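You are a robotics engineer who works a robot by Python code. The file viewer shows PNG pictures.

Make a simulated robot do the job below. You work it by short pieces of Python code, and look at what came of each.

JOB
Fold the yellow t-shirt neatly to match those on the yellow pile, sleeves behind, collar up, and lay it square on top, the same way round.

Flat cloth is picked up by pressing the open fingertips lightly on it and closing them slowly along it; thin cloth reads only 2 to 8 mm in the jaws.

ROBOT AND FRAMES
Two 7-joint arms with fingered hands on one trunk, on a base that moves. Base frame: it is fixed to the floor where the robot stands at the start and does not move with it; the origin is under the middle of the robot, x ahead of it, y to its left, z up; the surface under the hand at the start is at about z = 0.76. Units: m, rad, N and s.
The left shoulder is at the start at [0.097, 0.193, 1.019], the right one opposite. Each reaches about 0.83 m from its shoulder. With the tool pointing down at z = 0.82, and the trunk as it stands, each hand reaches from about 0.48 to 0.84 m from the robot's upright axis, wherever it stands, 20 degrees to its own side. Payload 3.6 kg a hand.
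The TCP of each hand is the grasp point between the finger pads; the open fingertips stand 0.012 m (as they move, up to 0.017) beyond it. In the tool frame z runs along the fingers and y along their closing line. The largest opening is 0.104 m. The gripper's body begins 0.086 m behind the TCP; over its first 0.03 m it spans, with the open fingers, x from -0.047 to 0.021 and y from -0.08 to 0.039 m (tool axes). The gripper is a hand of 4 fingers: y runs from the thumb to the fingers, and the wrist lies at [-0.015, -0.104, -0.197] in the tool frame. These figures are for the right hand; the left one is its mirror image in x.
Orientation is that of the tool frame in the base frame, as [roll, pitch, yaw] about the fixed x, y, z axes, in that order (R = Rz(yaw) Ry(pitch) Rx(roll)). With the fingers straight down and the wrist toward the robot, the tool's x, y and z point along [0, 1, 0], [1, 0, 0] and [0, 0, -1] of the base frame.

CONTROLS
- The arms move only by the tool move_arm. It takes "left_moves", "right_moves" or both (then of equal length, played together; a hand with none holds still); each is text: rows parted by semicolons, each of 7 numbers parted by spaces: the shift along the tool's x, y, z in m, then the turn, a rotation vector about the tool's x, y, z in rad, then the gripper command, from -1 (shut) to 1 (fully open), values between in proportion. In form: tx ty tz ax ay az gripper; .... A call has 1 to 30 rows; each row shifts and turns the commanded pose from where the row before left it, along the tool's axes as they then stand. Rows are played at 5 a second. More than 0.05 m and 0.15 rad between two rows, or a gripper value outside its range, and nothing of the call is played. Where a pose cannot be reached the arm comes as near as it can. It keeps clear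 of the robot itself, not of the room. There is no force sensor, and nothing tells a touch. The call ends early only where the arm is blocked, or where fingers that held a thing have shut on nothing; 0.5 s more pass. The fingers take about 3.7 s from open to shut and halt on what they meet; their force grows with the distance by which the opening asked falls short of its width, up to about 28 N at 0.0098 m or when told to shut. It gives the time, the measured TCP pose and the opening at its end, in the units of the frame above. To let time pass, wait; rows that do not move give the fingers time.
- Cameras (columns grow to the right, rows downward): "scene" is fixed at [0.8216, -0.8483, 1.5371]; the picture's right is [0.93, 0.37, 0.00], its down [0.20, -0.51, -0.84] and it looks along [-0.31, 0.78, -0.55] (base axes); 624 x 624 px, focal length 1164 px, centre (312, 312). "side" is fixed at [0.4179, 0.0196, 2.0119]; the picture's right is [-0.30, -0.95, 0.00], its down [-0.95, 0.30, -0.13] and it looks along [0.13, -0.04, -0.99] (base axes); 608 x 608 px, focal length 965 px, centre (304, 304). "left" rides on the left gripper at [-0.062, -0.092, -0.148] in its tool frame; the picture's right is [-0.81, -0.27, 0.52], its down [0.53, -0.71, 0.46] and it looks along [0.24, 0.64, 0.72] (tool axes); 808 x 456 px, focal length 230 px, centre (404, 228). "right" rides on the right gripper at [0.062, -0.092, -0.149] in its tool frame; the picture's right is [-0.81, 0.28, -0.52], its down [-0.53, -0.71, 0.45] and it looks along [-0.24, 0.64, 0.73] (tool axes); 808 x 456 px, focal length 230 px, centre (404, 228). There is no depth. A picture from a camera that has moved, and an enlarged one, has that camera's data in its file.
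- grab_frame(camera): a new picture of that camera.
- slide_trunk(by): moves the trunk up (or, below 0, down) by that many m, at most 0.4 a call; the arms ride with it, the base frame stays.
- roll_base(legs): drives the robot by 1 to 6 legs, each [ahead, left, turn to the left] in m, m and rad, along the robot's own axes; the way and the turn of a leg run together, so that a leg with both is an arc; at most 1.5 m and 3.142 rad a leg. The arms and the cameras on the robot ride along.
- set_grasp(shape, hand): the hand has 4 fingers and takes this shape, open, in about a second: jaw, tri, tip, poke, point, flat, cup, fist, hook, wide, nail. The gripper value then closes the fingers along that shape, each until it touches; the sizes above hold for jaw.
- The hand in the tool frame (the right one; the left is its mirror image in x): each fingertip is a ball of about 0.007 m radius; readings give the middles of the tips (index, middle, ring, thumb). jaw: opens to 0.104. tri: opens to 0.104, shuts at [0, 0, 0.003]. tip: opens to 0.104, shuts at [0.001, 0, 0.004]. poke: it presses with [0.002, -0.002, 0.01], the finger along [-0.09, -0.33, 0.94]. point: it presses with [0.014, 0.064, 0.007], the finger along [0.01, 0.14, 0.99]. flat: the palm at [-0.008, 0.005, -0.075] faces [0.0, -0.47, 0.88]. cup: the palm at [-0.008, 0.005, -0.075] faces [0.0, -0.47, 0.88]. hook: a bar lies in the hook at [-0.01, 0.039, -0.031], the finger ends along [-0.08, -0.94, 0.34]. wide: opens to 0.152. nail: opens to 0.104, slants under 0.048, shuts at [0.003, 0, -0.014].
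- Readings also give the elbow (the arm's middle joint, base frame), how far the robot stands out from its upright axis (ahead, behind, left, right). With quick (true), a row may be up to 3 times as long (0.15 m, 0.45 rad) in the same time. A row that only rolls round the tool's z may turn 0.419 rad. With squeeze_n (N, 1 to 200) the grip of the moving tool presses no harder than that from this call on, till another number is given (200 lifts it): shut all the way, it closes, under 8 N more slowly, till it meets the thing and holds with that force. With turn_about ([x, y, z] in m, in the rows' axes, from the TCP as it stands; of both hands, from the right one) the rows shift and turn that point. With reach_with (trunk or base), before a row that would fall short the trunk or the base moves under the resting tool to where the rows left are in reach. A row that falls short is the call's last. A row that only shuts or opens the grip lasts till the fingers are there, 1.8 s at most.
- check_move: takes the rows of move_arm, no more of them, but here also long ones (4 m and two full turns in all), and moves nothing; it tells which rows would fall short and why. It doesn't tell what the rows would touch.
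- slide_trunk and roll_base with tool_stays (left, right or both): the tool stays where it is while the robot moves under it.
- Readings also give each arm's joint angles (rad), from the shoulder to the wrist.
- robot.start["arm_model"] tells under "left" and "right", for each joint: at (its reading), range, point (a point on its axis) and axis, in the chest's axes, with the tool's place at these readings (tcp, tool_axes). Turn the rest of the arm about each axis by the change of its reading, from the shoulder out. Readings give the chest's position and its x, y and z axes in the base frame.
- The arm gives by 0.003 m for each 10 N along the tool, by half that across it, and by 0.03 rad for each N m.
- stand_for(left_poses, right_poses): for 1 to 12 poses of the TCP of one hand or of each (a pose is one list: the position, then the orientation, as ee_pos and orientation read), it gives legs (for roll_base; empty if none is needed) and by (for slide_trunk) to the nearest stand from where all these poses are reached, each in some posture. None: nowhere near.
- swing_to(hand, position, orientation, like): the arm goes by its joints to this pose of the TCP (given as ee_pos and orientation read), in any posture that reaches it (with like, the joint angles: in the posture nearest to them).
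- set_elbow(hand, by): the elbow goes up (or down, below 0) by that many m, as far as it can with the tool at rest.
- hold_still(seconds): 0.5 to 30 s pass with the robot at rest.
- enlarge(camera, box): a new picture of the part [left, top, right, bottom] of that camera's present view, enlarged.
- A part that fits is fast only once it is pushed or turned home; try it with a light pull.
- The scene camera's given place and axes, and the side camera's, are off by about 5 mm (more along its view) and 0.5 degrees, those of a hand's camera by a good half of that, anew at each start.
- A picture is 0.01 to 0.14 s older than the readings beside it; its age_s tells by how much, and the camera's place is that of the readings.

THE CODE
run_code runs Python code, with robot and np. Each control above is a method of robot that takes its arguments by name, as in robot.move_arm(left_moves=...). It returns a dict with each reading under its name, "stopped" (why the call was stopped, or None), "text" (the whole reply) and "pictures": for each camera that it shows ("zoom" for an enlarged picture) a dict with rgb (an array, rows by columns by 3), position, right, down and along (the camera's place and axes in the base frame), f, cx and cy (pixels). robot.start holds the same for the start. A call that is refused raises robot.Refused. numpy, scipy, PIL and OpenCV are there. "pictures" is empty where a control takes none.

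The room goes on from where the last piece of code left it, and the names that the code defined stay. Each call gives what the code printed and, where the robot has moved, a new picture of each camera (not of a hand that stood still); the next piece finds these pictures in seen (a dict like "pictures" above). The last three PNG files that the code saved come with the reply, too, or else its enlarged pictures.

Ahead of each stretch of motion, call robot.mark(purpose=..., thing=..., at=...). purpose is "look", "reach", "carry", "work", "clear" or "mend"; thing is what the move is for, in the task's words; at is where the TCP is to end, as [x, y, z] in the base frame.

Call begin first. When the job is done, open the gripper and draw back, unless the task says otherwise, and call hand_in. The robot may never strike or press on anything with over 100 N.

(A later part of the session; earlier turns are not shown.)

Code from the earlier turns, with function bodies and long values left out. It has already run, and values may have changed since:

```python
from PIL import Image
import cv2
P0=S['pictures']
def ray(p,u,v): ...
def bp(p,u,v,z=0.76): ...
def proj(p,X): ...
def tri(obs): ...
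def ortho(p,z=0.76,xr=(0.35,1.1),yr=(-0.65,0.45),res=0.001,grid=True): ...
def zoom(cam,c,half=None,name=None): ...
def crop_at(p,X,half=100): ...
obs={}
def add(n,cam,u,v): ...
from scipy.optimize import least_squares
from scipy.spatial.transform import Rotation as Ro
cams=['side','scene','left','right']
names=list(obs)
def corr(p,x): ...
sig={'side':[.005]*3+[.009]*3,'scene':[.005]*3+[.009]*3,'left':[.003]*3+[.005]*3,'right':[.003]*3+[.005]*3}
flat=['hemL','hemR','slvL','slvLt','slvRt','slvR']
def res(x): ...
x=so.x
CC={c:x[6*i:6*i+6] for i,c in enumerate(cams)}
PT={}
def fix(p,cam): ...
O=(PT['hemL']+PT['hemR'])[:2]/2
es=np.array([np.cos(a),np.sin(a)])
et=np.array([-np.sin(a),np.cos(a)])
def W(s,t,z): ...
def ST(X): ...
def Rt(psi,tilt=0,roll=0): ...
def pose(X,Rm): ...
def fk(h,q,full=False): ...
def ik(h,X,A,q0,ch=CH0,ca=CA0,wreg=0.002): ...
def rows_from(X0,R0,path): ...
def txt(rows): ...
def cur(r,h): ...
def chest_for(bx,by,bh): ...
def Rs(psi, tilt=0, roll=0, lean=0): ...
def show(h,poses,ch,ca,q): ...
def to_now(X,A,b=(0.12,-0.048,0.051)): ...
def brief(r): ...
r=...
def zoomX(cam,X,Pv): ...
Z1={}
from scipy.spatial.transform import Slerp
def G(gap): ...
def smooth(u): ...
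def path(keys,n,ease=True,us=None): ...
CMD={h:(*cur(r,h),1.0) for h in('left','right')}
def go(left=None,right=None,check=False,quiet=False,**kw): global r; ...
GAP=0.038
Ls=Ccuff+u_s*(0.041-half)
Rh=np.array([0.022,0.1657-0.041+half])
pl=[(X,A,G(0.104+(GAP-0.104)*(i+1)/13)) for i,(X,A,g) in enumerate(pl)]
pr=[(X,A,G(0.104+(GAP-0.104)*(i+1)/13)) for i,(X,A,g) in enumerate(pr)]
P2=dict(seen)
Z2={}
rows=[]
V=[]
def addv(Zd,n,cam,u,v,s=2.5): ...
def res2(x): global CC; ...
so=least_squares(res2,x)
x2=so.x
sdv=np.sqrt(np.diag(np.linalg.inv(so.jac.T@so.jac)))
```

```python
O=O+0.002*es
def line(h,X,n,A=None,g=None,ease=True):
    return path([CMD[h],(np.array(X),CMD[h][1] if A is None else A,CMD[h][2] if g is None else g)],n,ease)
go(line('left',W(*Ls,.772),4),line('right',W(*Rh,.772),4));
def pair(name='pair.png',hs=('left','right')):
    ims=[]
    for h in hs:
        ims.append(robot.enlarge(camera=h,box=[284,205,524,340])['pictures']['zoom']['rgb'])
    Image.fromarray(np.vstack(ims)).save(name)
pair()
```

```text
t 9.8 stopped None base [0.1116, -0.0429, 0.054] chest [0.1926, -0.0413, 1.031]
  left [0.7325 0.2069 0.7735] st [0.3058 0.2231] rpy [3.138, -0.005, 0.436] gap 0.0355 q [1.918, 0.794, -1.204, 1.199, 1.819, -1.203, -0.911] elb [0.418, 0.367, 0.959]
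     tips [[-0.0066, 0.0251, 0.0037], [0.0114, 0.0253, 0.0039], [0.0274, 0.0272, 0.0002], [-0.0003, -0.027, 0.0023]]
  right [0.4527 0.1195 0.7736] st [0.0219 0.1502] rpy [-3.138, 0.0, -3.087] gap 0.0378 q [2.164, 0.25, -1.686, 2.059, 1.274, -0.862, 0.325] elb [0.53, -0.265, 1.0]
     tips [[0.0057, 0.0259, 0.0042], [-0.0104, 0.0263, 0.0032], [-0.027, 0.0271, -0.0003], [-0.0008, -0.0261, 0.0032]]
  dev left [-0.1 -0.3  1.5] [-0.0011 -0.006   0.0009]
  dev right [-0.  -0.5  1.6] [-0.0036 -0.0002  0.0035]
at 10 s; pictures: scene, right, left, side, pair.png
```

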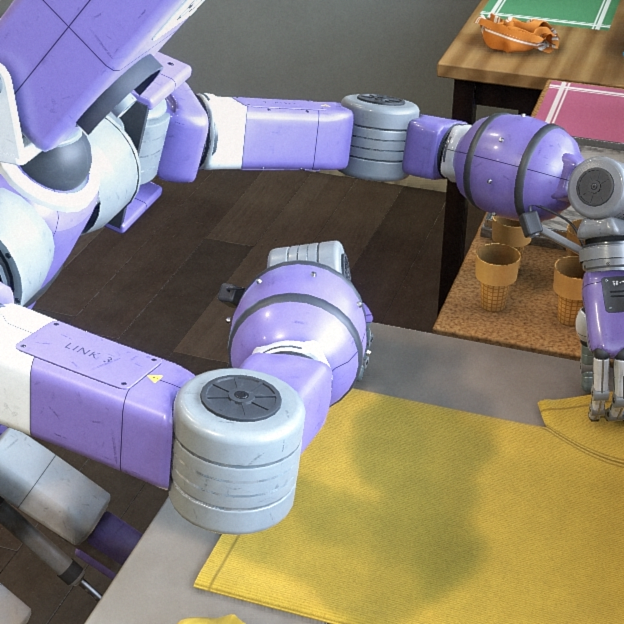

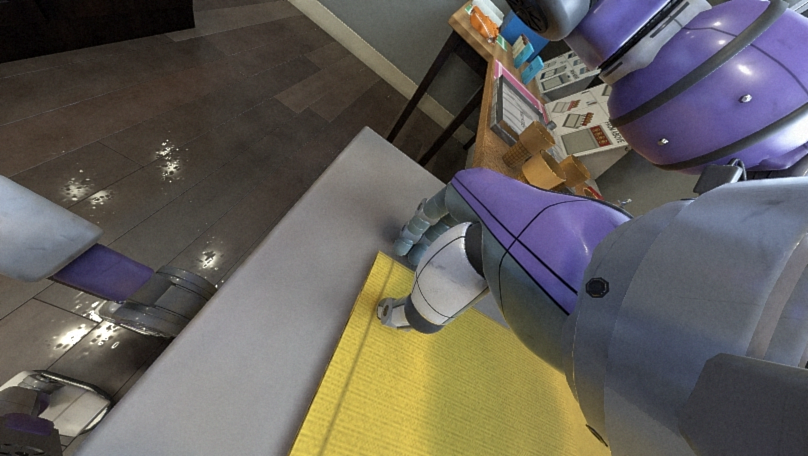

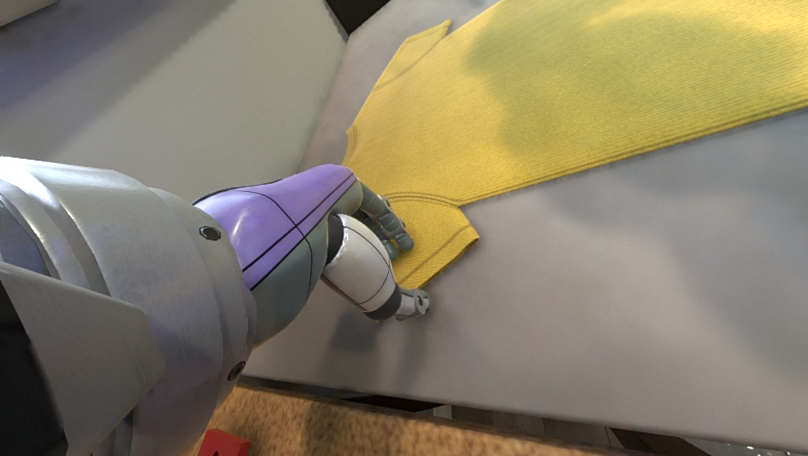

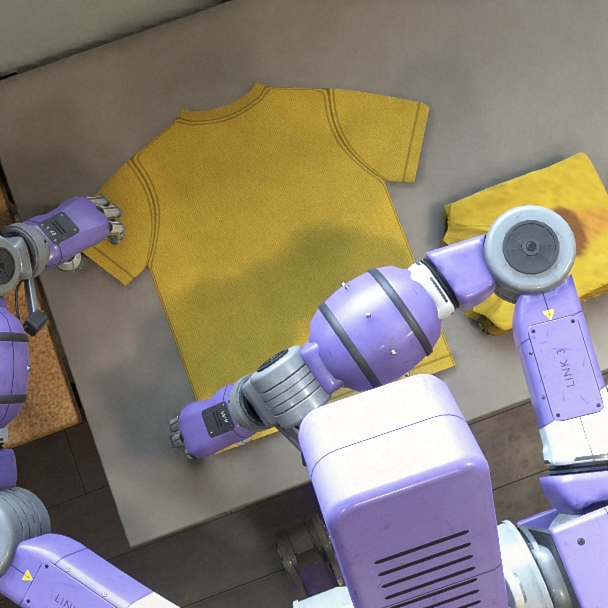

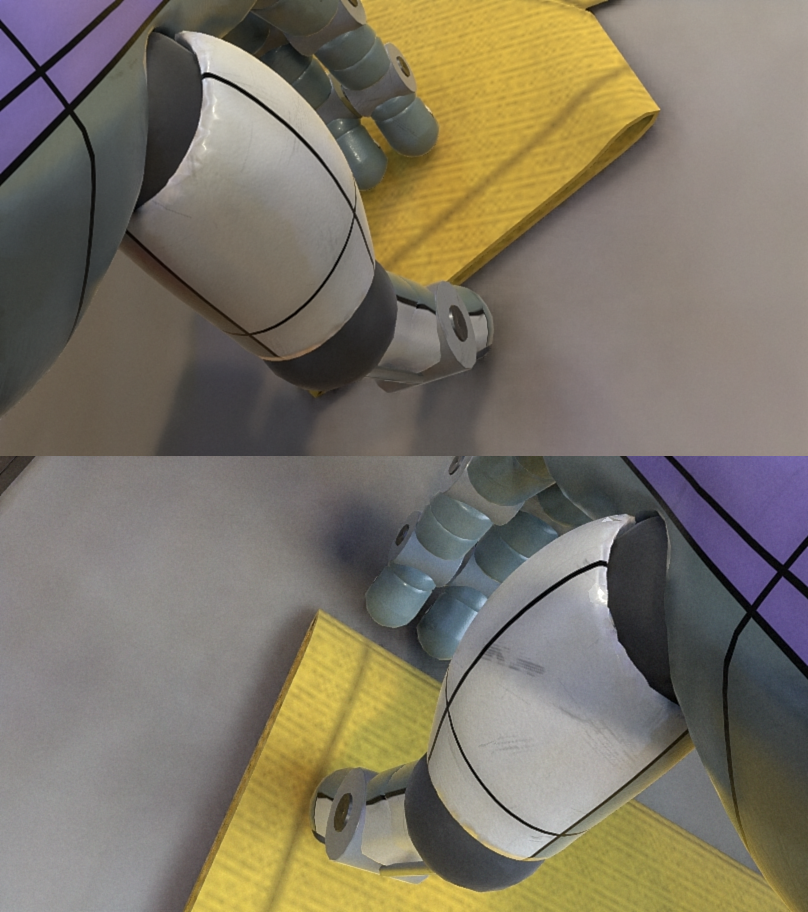

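```python
go(line('left',W(*Ls,.7695),2),line('right',W(*Rh,.7695),2));pair()
```

```text
t 10.6 stopped None base [0.1116, -0.0429, 0.054] chest [0.1924, -0.0415, 1.031]
  left [0.7327 0.2068 0.7729] st [0.306 0.223] rpy [3.136, -0.005, 0.436] gap 0.0374 q [1.915, 0.794, -1.203, 1.196, 1.819, -1.201, -0.915] elb [0.418, 0.367, 0.959]
     tips [[-0.0064, 0.0266, 0.0038], [0.0106, 0.0262, 0.003], [0.0274, 0.0272, 0.0002], [-0.0003, -0.027, 0.0023]]
  right [0.4525 0.1199 0.7731] st [0.0217 0.1506] rpy [-3.136, 0.002, -3.087] gap 0.0387 q [2.164, 0.248, -1.688, 2.058, 1.272, -0.866, 0.325] elb [0.53, -0.264, 1.0]
     tips [[0.0057, 0.0259, 0.0042], [-0.0104, 0.0263, 0.0032], [-0.027, 0.0271, -0.0003], [-0.0008, -0.0261, 0.0032]]
  dev left [ 0.1 -0.4  3.4] [-0.003  -0.0069  0.0009]
  dev right [-0.2 -0.1  3.6] [-0.0055 -0.0023  0.0034]
at 11 s; pictures: scene, side, pair.png
```

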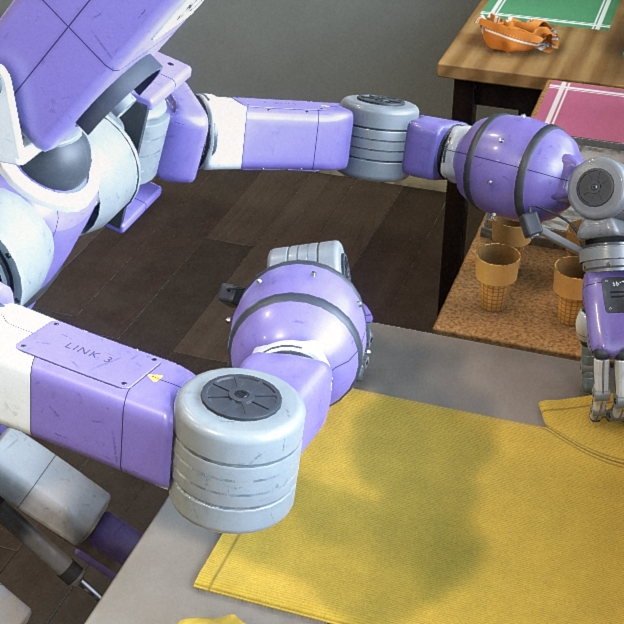

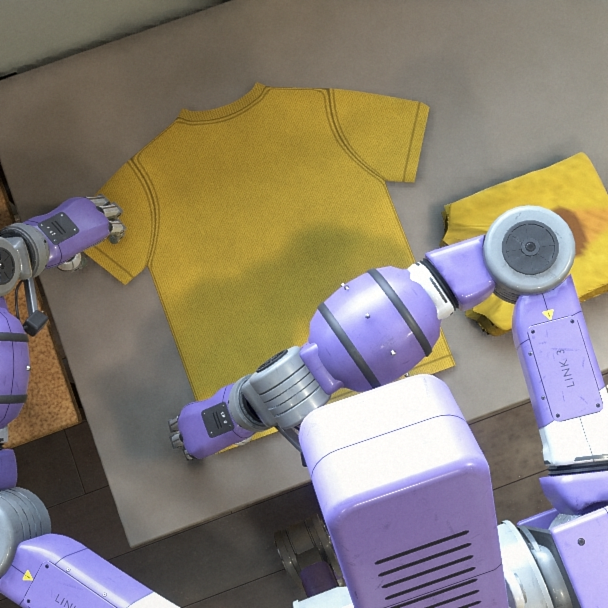

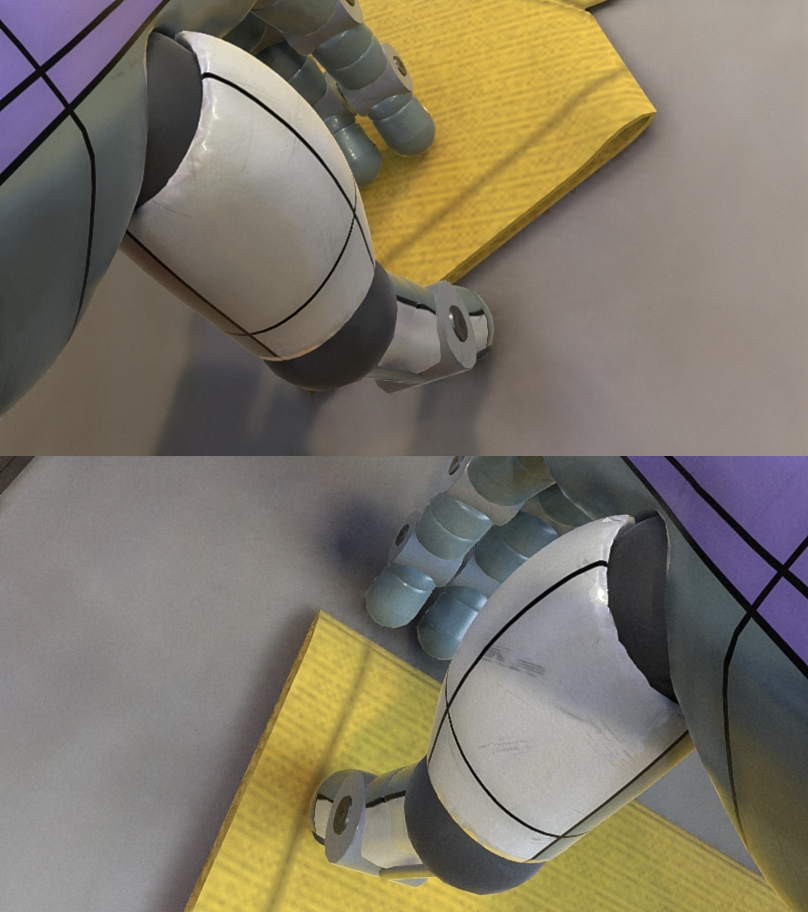

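```python
def pinch(h,inner,A_end,z,gap0,n=10,gap1=0.004,keep=1.0):
    # inner=+1: the fingers stay put; -1: the thumb stays put
    X0,A0,_=CMD[h];y=A_end[:,1].copy();y[2]=0;y/=np.linalg.norm(y);out=[]
    sl=Slerp([0,1],Ro.from_matrix([A0,A_end]))
    for i in range(1,n+1):
        gp=gap0+(gap1-gap0)*i/n;k=min(1,i/2)
        X=X0+inner*keep*y*(gap0-gp)/2;X[2]=X0[2]+(z-X0[2])*k
        out.append((X,sl(k).as_matrix(),G(gp)))
    out.append((out[-1][0],out[-1][1],-1.0))
    return out
robot.mark(purpose='work',thing='yellow t-shirt, pinch left sleeve and left hem corner',at=[float(v) for v in W(*Ls,.771)])
go(pinch('left',+1,Rs(-68,3.5),.7705,GAP),pinch('right',-1,Rs(90,-2),.7708,GAP));pair()
```

```text
t 13.6 stopped None base [0.1115, -0.0429, 0.054] chest [0.1925, -0.0415, 1.031]
  left [0.7399 0.1918 0.7722] st [0.3124 0.2077] rpy [3.079, -0.002, 0.436] gap 0.0048 q [1.89, 0.771, -1.173, 1.18, 1.843, -1.171, -0.932] elb [0.421, 0.362, 0.952]
     tips [[-0.0148, 0.0084, 0.003], [0.0113, 0.0086, 0.0034], [0.0265, 0.0068, 0.0003], [-0.0033, 0.0028, -0.0028]]
  right [0.4528 0.1024 0.7729] st [0.0212 0.1331] rpy [-3.109, 0.0, -3.086] gap 0.0042 q [2.175, 0.288, -1.689, 2.091, 1.297, -0.885, 0.307] elb [0.529, -0.277, 1.003]
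     tips [[0.0031, 0.0107, 0.0043], [-0.0111, 0.007, 0.0023], [-0.0267, 0.0046, 0.0007], [-0.0007, 0.0006, -0.0003]]
  dev left [0.1 0.  1.7] [-0.0005 -0.0024  0.0009]
  dev right [-0.8 -0.7  2.1] [0.0023 0.0001 0.0045]
at 14 s; pictures: scene, right, left, side, pair.png
```

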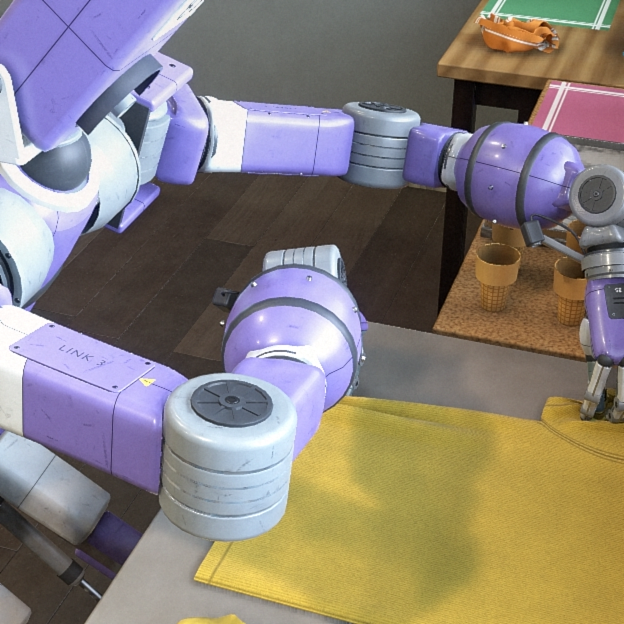

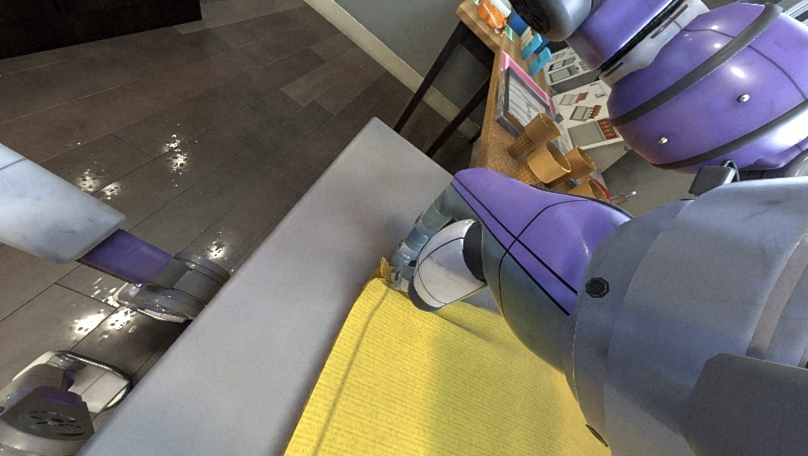

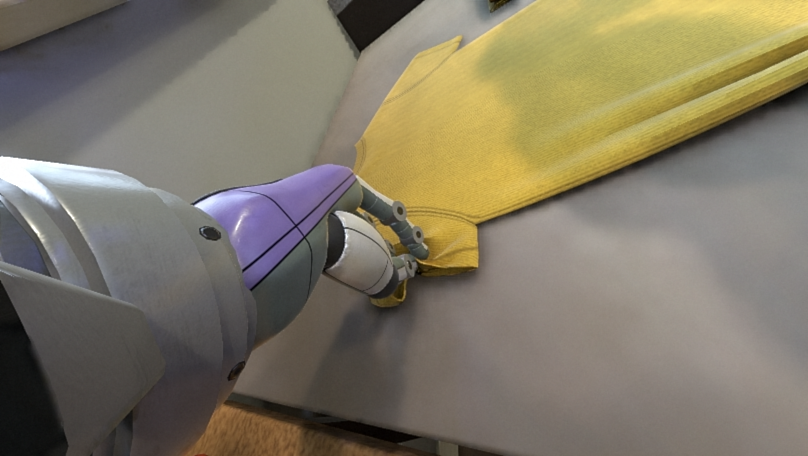

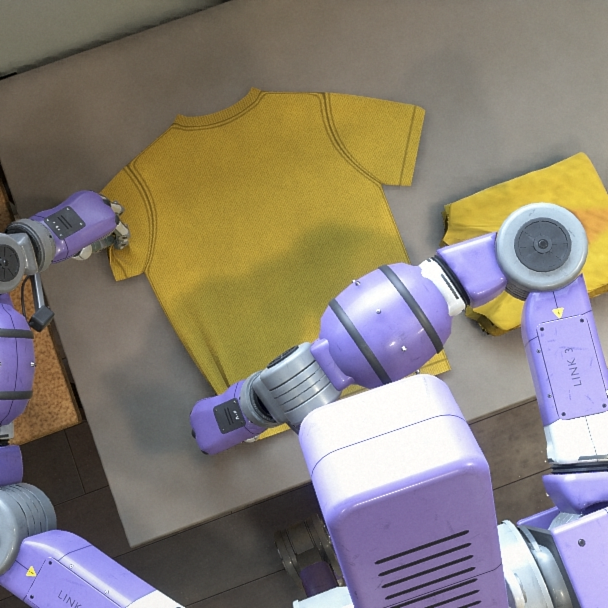

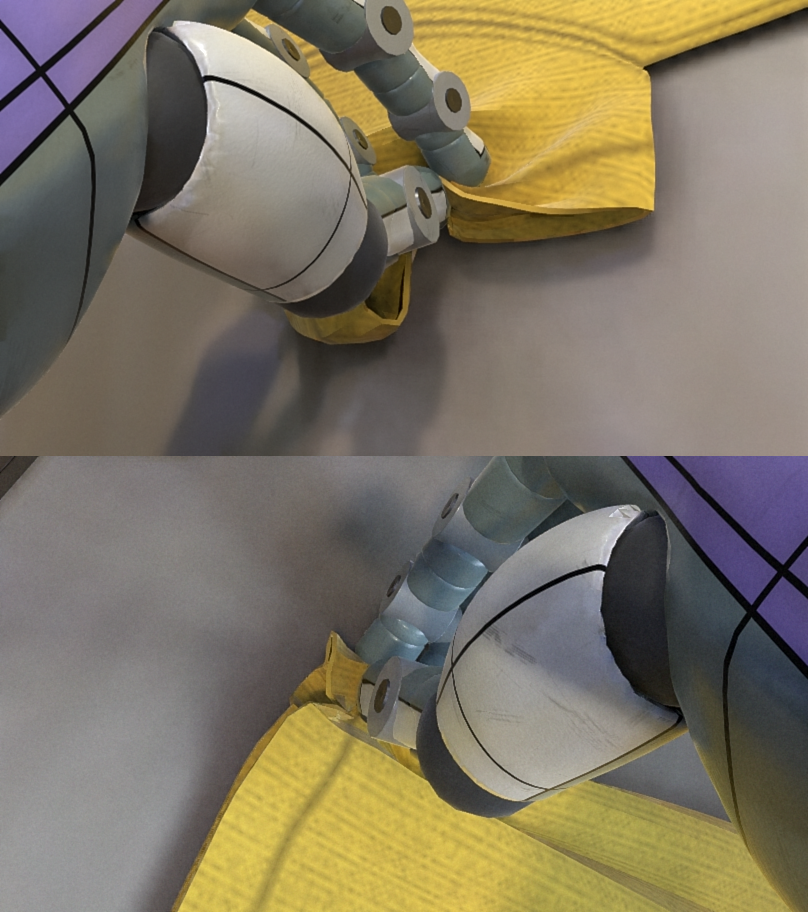

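```python
def Wf(): return O.copy(),es.copy(),et.copy()
def ortho_st(p,z=0.763,sr=(-0.05,0.5),tr=(-0.3,0.3),res=0.0006,step=0.05,marks=()):
    ss=np.arange(sr[1],sr[0],-res);ts=np.arange(tr[1],tr[0],-res)
    Sg,Tg=np.meshgrid(ss,ts,indexing='ij')
    XY=O+Sg[...,None]*es+Tg[...,None]*et
    uv=proj(p,np.concatenate([XY,np.full_like(Sg,z)[...,None]],-1)).astype(np.float32)
    im=cv2.remap(np.ascontiguousarray(p['rgb']),uv[...,0]-0.5,uv[...,1]-0.5,cv2.INTER_CUBIC);ov=im.copy()
    for s in np.arange(np.ceil(sr[0]/step)*step,sr[1],step):
        k=int(round((sr[1]-s)/res));cv2.line(ov,(0,k),(im.shape[1],k),(0,255,255),1)
    for t in np.arange(np.ceil(tr[0]/step)*step,tr[1],step):
        k=int(round((tr[1]-t)/res));cv2.line(ov,(k,0),(k,im.shape[0]),(0,255,255),1)
    im=cv2.addWeighted(im,0.75,ov,0.25,0)
    for s in np.arange(np.ceil(sr[0]/step)*step,sr[1],step): cv2.putText(im,'%.2f'%s,(2,int((sr[1]-s)/res)-2),0,0.4,(255,255,255),1)
    for t in np.arange(np.ceil(tr[0]/step)*step,tr[1],step): cv2.putText(im,'%.2f'%t,(int((tr[1]-t)/res)+2,12),0,0.4,(255,255,255),1)
    for s,t in marks: cv2.drawMarker(im,(int(round((tr[1]-t)/res)),int(round((sr[1]-s)/res))),(255,0,0),cv2.MARKER_CROSS,10,1)
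    return im
KEY=[(0,.1657),(0,-.1657),(.246,.203),(.246,-.203),(.3355,.2597),(.3355,-.2597),(.4496,.053),(.4496,-.053),(.2626,.168),(.2626,-.168)]
def top(name='top.png',**k):
    p=fix(robot.grab_frame(camera='side')['pictures']['side'],'side');Image.fromarray(ortho_st(p,**k)).save(name)
top(marks=KEY)
```

```text
at 17 s; pictures: top.png
```

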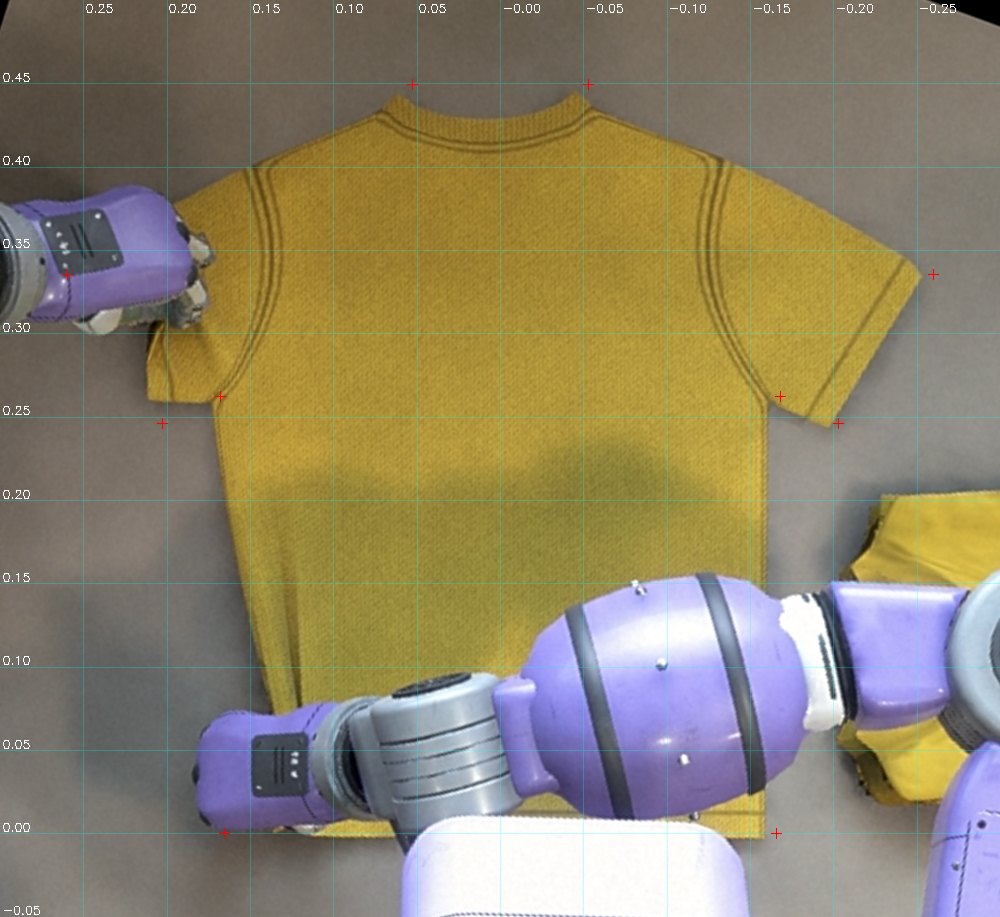

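```python
O=O-0.004*es+0.007*et
def arc(s0,s1,t0,t1,z0,z1,H,phi):
    # between a half circle and a triangle; phi 0..pi
    u=(1-np.cos(phi))/2; tri_=1-abs(2*u-1); hgt=0.7*np.sin(phi)+0.3*tri_
    return W(s0+(s1-s0)*u,t0+(t1-t0)*u,z0+(z1-z0)*u+H*hgt)
def foldL(phi):
    k=phi/np.pi
    return (arc(.316,.316,.2007,-.033,.7725,.783,.105,phi),Rs(-68-27*k,3.5-38.5*k,0,15*k),-1.0)
def foldR(phi):
    k=phi/np.pi
    return (arc(.025,.025,.126,.043,.7725,.783,.040,phi),Rs(90,-2+35*k),-1.0)
ph=np.linspace(0,np.pi/2,10)[1:]
robot.mark(purpose='work',thing='yellow t-shirt, fold left side and sleeve in',at=[float(v) for v in foldL(np.pi)[0]])
go([foldL(p) for p in ph],[foldR(p) for p in ph]);pair()
```

```text
t 18.8 stopped None base [0.1116, -0.0429, 0.054] chest [0.1928, -0.041, 1.0319]
  left [0.7456 0.0758 0.8836] st [0.3162 0.0845] rpy [-2.886, -0.13, 0.198] gap 0.0022 q [2.244, 0.445, -1.339, 1.18, 1.656, -1.428, -0.716] elb [0.486, 0.276, 1.035]
     tips [[-0.0086, 0.0114, 0.0037], [0.0104, 0.0106, 0.0045], [0.0274, 0.0036, -0.0007], [-0.0009, 0.0059, -0.0026]]
  right [0.4553 0.0605 0.8175] st [0.0255 0.0841] rpy [2.873, 0.0, -3.089] gap 0.0 q [2.117, 0.637, -1.623, 2.304, 1.304, -0.634, 0.171] elb [0.494, -0.38, 0.992]
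     tips [[0.0073, 0.0088, 0.0051], [-0.0106, 0.0057, 0.0032], [-0.0267, 0.0013, -0.0002], [0.0016, 0.0033, -0.0011]]
  dev left [0.2 0.7 0.9] [ 0.0003 -0.0005 -0.0027]
  dev right [ 0.5 -0.4 -0.2] [-0.0019 -0.0001  0.0015]
at 19 s; pictures: scene, right, left, side, pair.png
```

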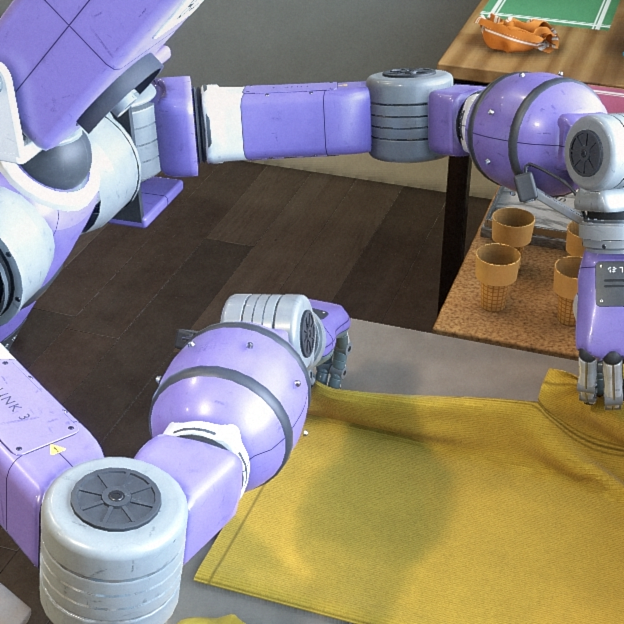

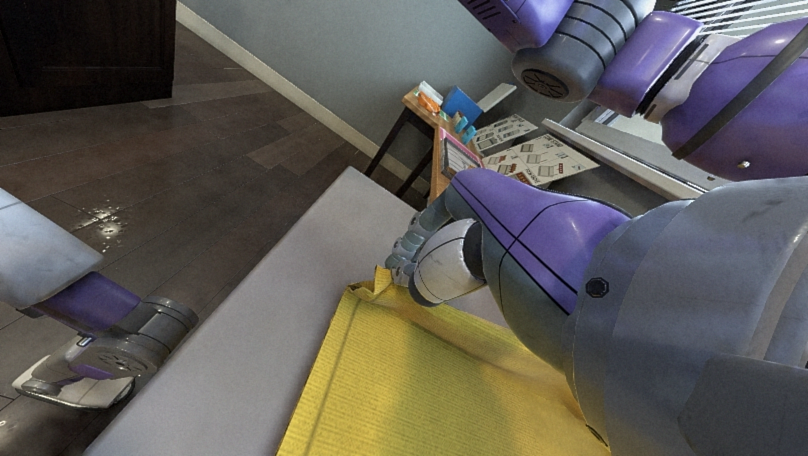

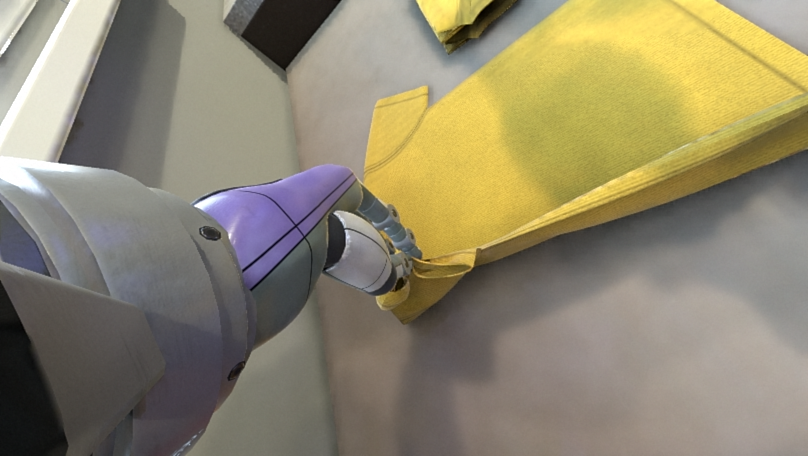

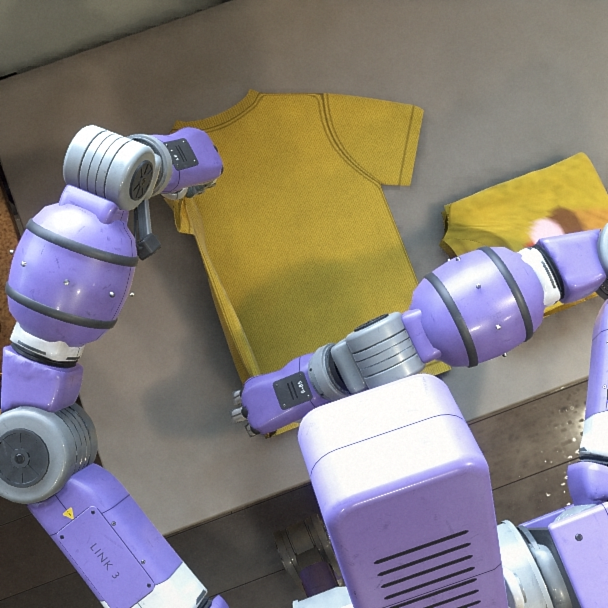

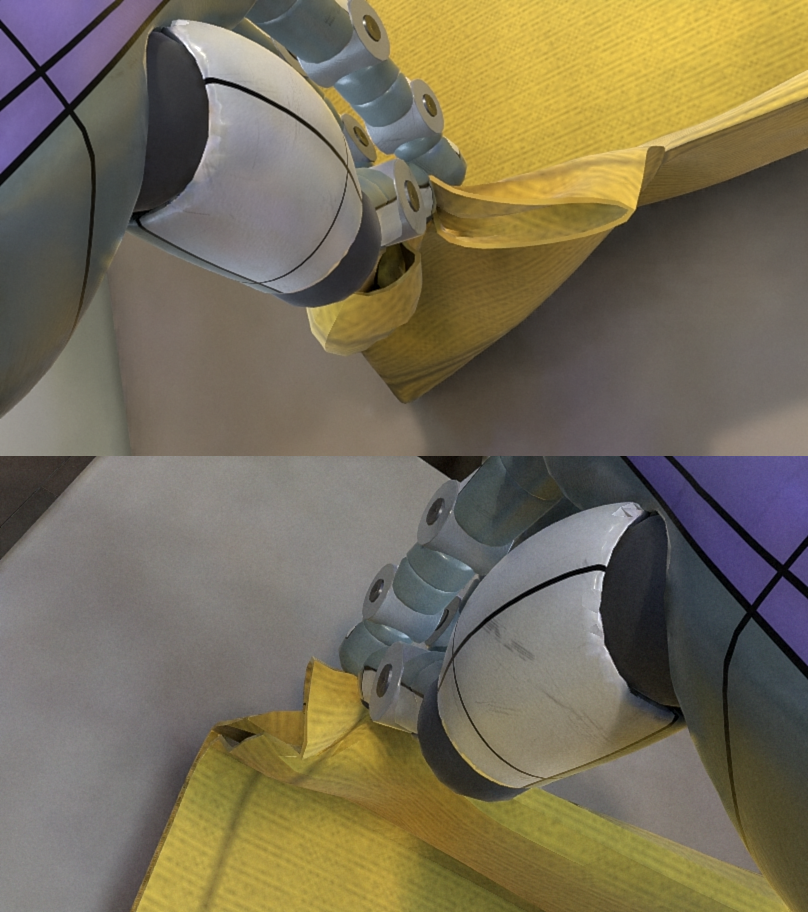

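```python
ph=np.linspace(np.pi/2,np.pi*0.955,9)[1:]
go([foldL(p) for p in ph],[foldR(p) for p in ph]);pair();top(marks=KEY+[(0,.0885),(.2,.0885),(.43,.0885)])
```

```text
t 21.9 stopped None base [0.1116, -0.0429, 0.054] chest [0.1929, -0.0411, 1.0317]
  left [ 0.7513 -0.0406  0.7951] st [ 0.316 -0.032] rpy [-2.548, -0.251, -0.02] gap 0.0022 q [2.203, 0.024, -1.569, 0.993, 1.395, -1.368, -0.665] elb [0.512, 0.147, 1.016]
     tips [[-0.0086, 0.0114, 0.0037], [0.0104, 0.0106, 0.0045], [0.0274, 0.0036, -0.0007], [0.0, 0.0057, -0.0017]]
  right [0.4571 0.0188 0.7878] st [0.0252 0.0424] rpy [2.592, -0.001, -3.087] gap 0.0 q [1.911, 0.922, -1.698, 2.314, 1.688, -0.271, -0.541] elb [0.432, -0.453, 0.953]
     tips [[0.007, 0.0071, 0.0046], [-0.0106, 0.0057, 0.0032], [-0.0267, 0.0013, -0.0002], [0.0016, 0.0033, -0.0011]]
  dev left [-0.  -0.2  1.5] [-0.0038 -0.0015 -0.0039]
  dev right [ 0.2 -1.   0.8] [0.0011 0.0011 0.0035]
at 22 s; pictures: scene, right, left, side, pair.png, top.png
```

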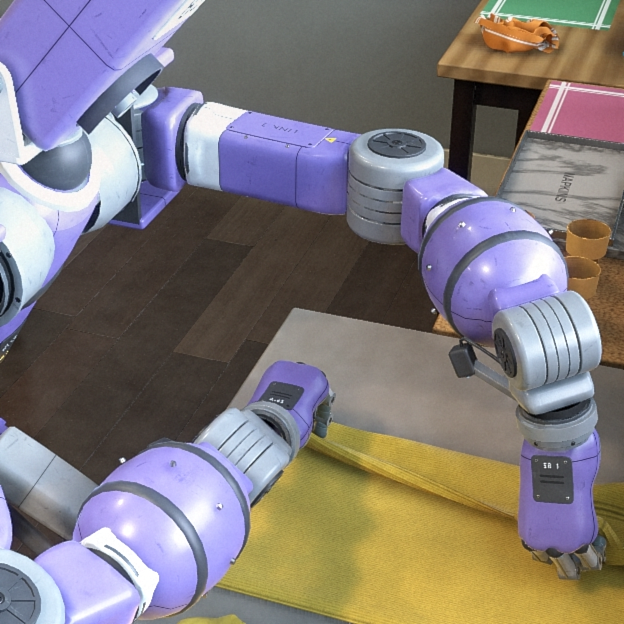

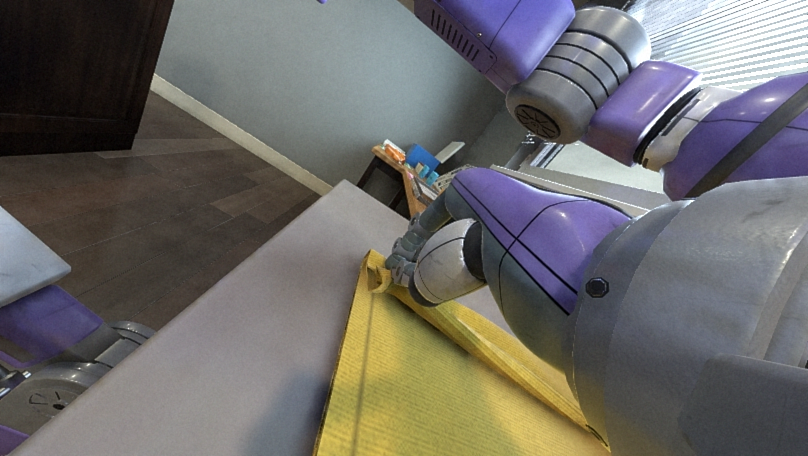

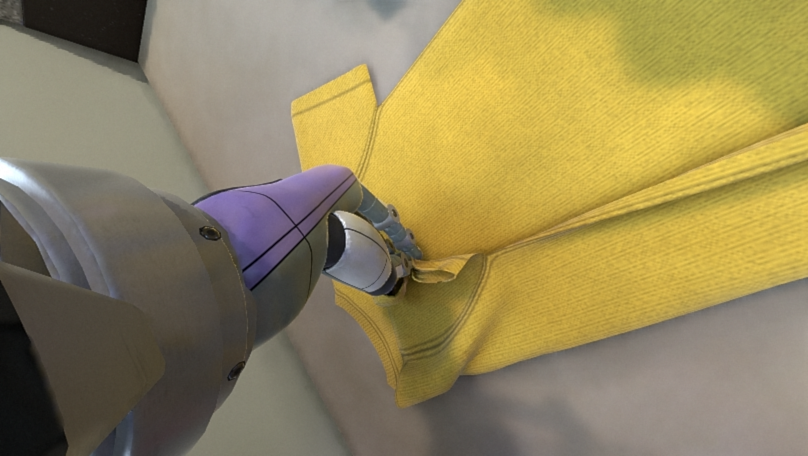

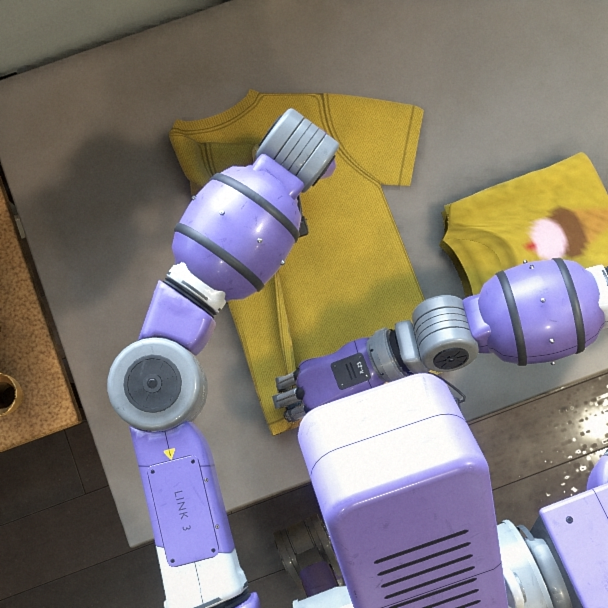

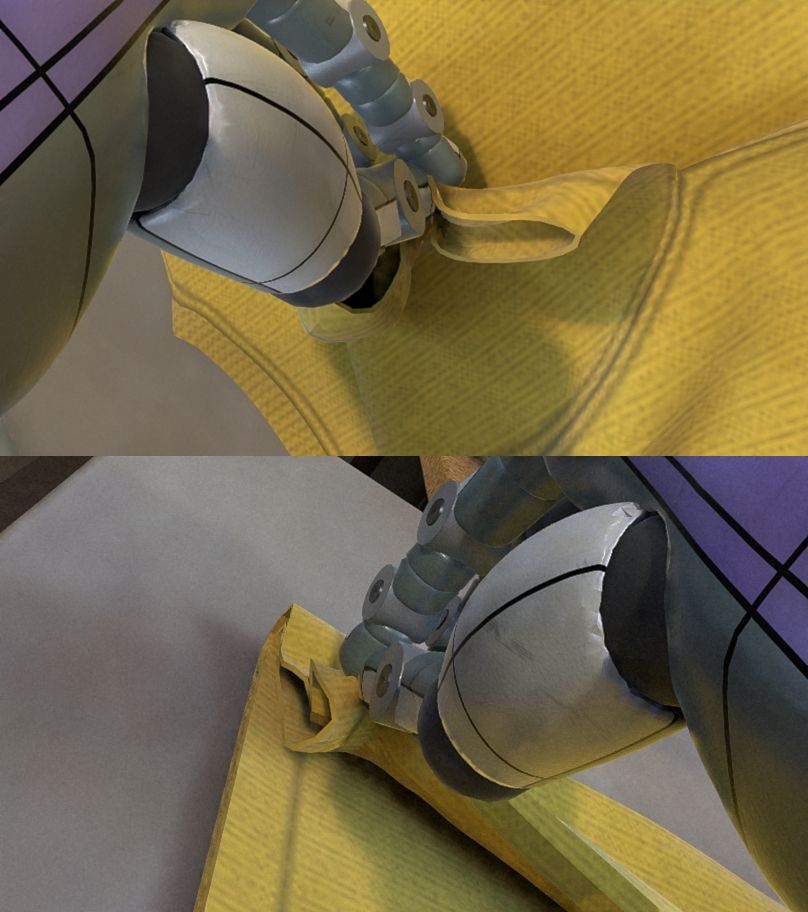

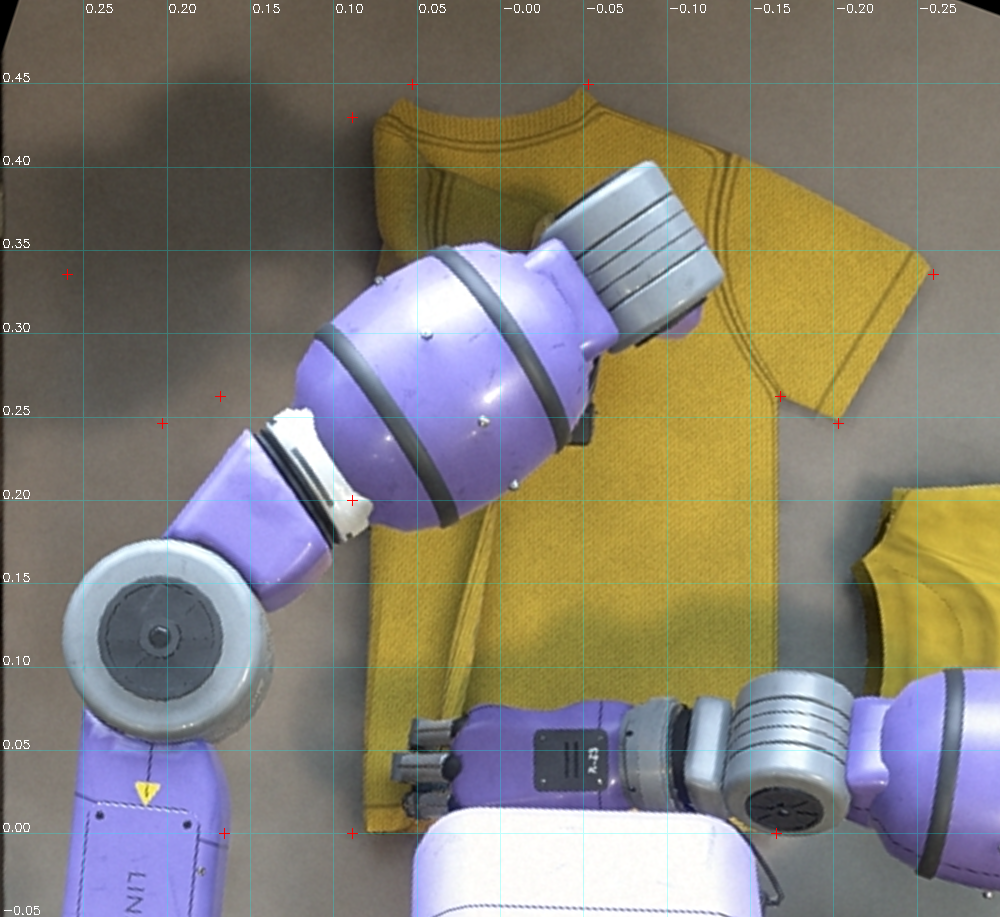

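```python
pl=path([CMD['left'],(W(.319,-.016,.795),CMD['left'][1],-1),(W(.321,-.003,.783),Rs(-95,-35,0,15),-1)],5)
pr=path([CMD['right'],(W(.025,.051,.788),CMD['right'][1],-1),(W(.025,.056,.782),Rs(90,33),-1)],5)
go(pl,pr);pair();top(marks=KEY+[(0,.0885),(.2,.0885),(.43,.0885)])
Image.fromarray(ortho_st(fix(r['pictures']['left'],'left'),z=0.767,sr=(0,0.5),tr=(-0.2,0.2),marks=[(s,.0885) for s in (0,.1,.2,.3,.4)])).save('topL.png')
```

```text
t 23.3 stopped None base [0.1116, -0.0429, 0.054] chest [0.1927, -0.0413, 1.0318]
  left [ 0.7546 -0.0112  0.7844] st [ 0.3208 -0.0028] rpy [-2.508, -0.262, -0.038] gap 0.0022 q [2.185, 0.089, -1.585, 1.054, 1.358, -1.365, -0.677] elb [0.511, 0.167, 1.01]
     tips [[-0.0086, 0.0114, 0.0037], [0.0104, 0.0106, 0.0045], [0.0274, 0.0036, -0.0007], [0.0, 0.0057, -0.0017]]
  right [0.4563 0.0316 0.7824] st [0.025  0.0552] rpy [2.571, -0.001, -3.092] gap 0.0 q [1.897, 0.878, -1.719, 2.295, 1.604, -0.227, -0.473] elb [0.44, -0.443, 0.947]
     tips [[0.007, 0.0071, 0.0046], [-0.0106, 0.0057, 0.0032], [-0.0267, 0.0013, -0.0002], [0.0016, 0.0033, -0.0011]]
  dev left [-0.3  0.2  1.4] [-0.0006 -0.0012  0.001 ]
  dev right [ 0.1 -0.8  0.4] [-0.0054  0.0007 -0.0015]
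Traceback (most recent call last):
  File "code27", line 4, in <module>
    Image.fromarray(ortho_st(fix(r['pictures']['left'],'left'),z=0.767,sr=(0,0.5),tr=(-0.2,0.2),marks=[(s,.0885) for s in (0,.1,.2,.3,.4)])).save('topL.png')
                                 ~~~~~~~~~~~~~^^^^^^^^
KeyError: 'left'
at 23 s; pictures: scene, right, left, side, pair.png, top.png
```

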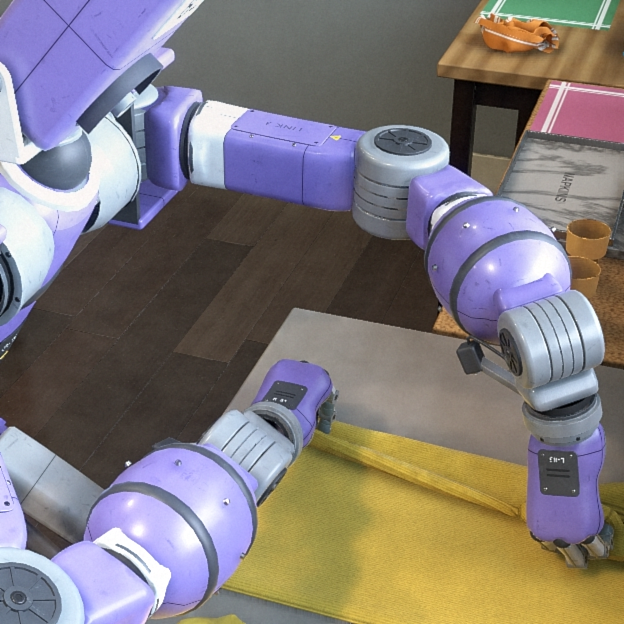

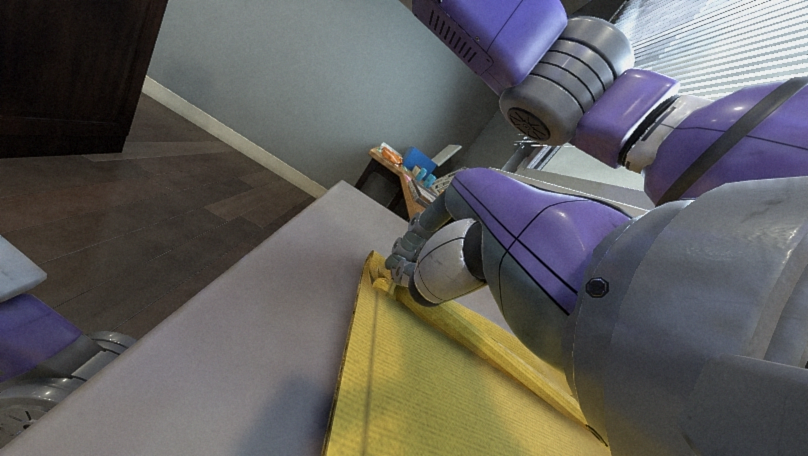

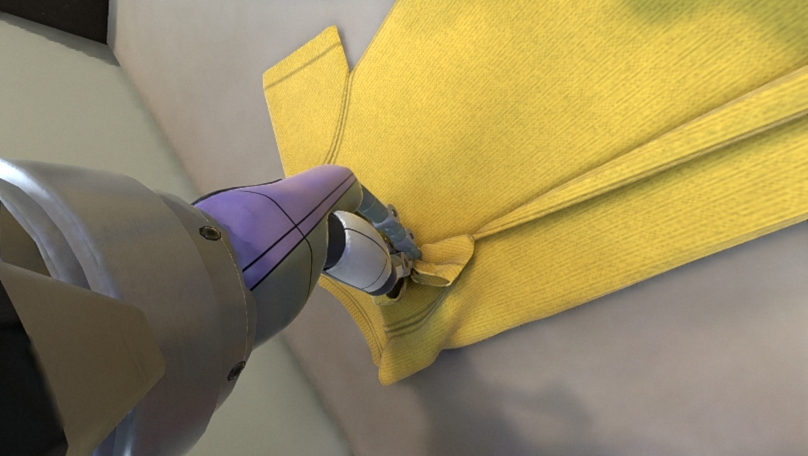

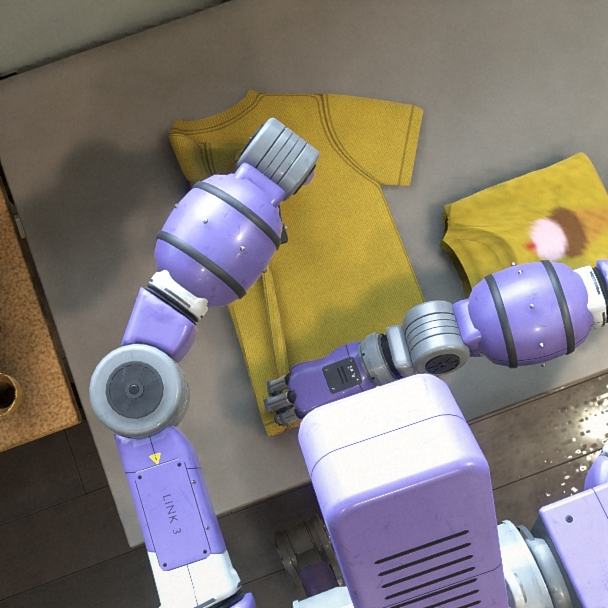

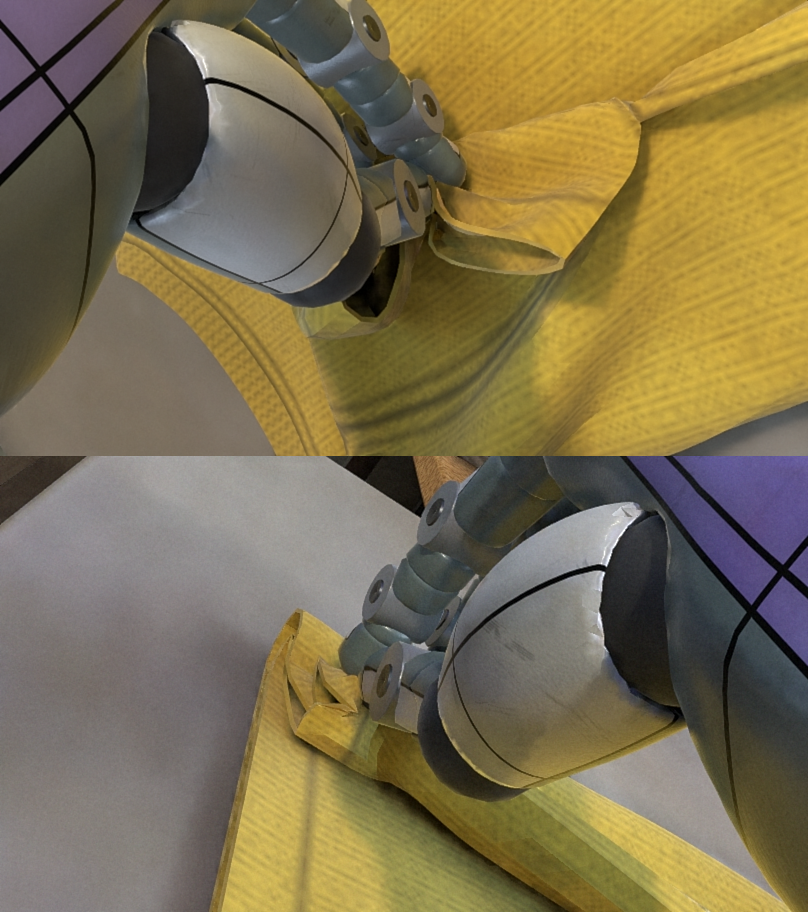

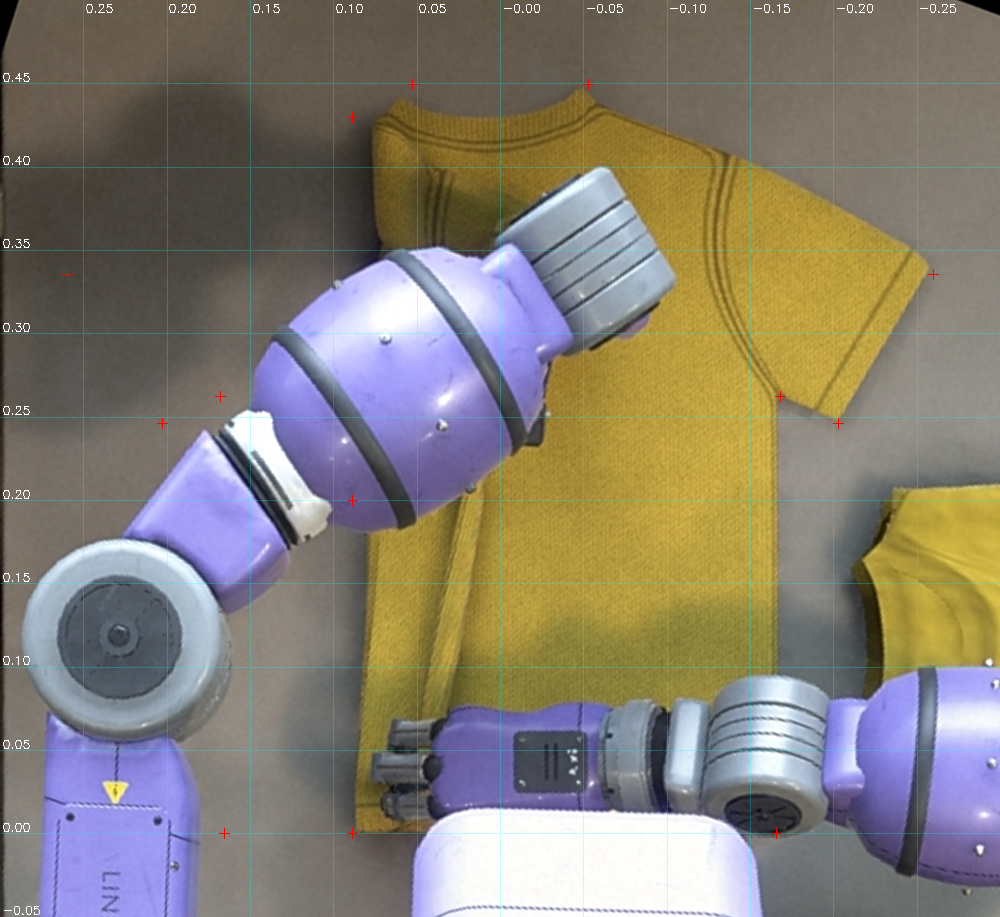

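```python
robot.mark(purpose='mend',thing='yellow t-shirt, left fold too narrow',at=[float(v) for v in W(.323,0.0,.785)])
pl=path([CMD['left'],(W(.322,.012,.828),Rs(-90,-28,0,12),-1),(W(.323,.05,.858),Rs(-86,-20,0,9),-1),(W(.323,.088,.866),Rs(-82,-15,0,7),-1)],8)
pr=path([CMD['right'],(W(.024,.060,.795),Rs(90,28),-1),(W(.023,.072,.804),Rs(90,22),-1),(W(.023,.085,.807),Rs(90,17),-1)],8)
go(pl,pr);pair();top(marks=KEY+[(0,.0885),(.2,.0885),(.43,.0885)])
def handtop(h,name,**k):
    p=fix(robot.grab_frame(camera=h)['pictures'][h],h);Image.fromarray(ortho_st(p,**k)).save(name)
```

```text
t 25.4 stopped None base [0.1116, -0.0429, 0.054] chest [0.1928, -0.0415, 1.032]
  left [0.7524 0.0799 0.8667] st [0.3232 0.0883] rpy [-2.895, -0.122, 0.189] gap 0.0022 q [2.208, 0.438, -1.326, 1.138, 1.648, -1.414, -0.766] elb [0.487, 0.274, 1.025]
     tips [[-0.0086, 0.0114, 0.0037], [0.0104, 0.0106, 0.0045], [0.0274, 0.0036, -0.0007], [0.0, 0.0057, -0.0017]]
  right [0.4532 0.0602 0.8072] st [0.0234 0.0839] rpy [2.847, 0.0, -3.089] gap 0.0 q [2.077, 0.653, -1.639, 2.311, 1.248, -0.599, 0.173] elb [0.4901, -0.385, 0.982]
     tips [[0.007, 0.0071, 0.0046], [-0.0106, 0.0057, 0.0032], [-0.0267, 0.0013, -0.0002], [0.0016, 0.0033, -0.0011]]
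  dev left [0.2 0.3 0.7] [ 0.002  -0.0007 -0.0026]
  dev right [ 0.4 -1.1  0.2] [-0.0021 -0.0001  0.0015]
at 26 s; pictures: scene, right, left, side, pair.png, top.png
```

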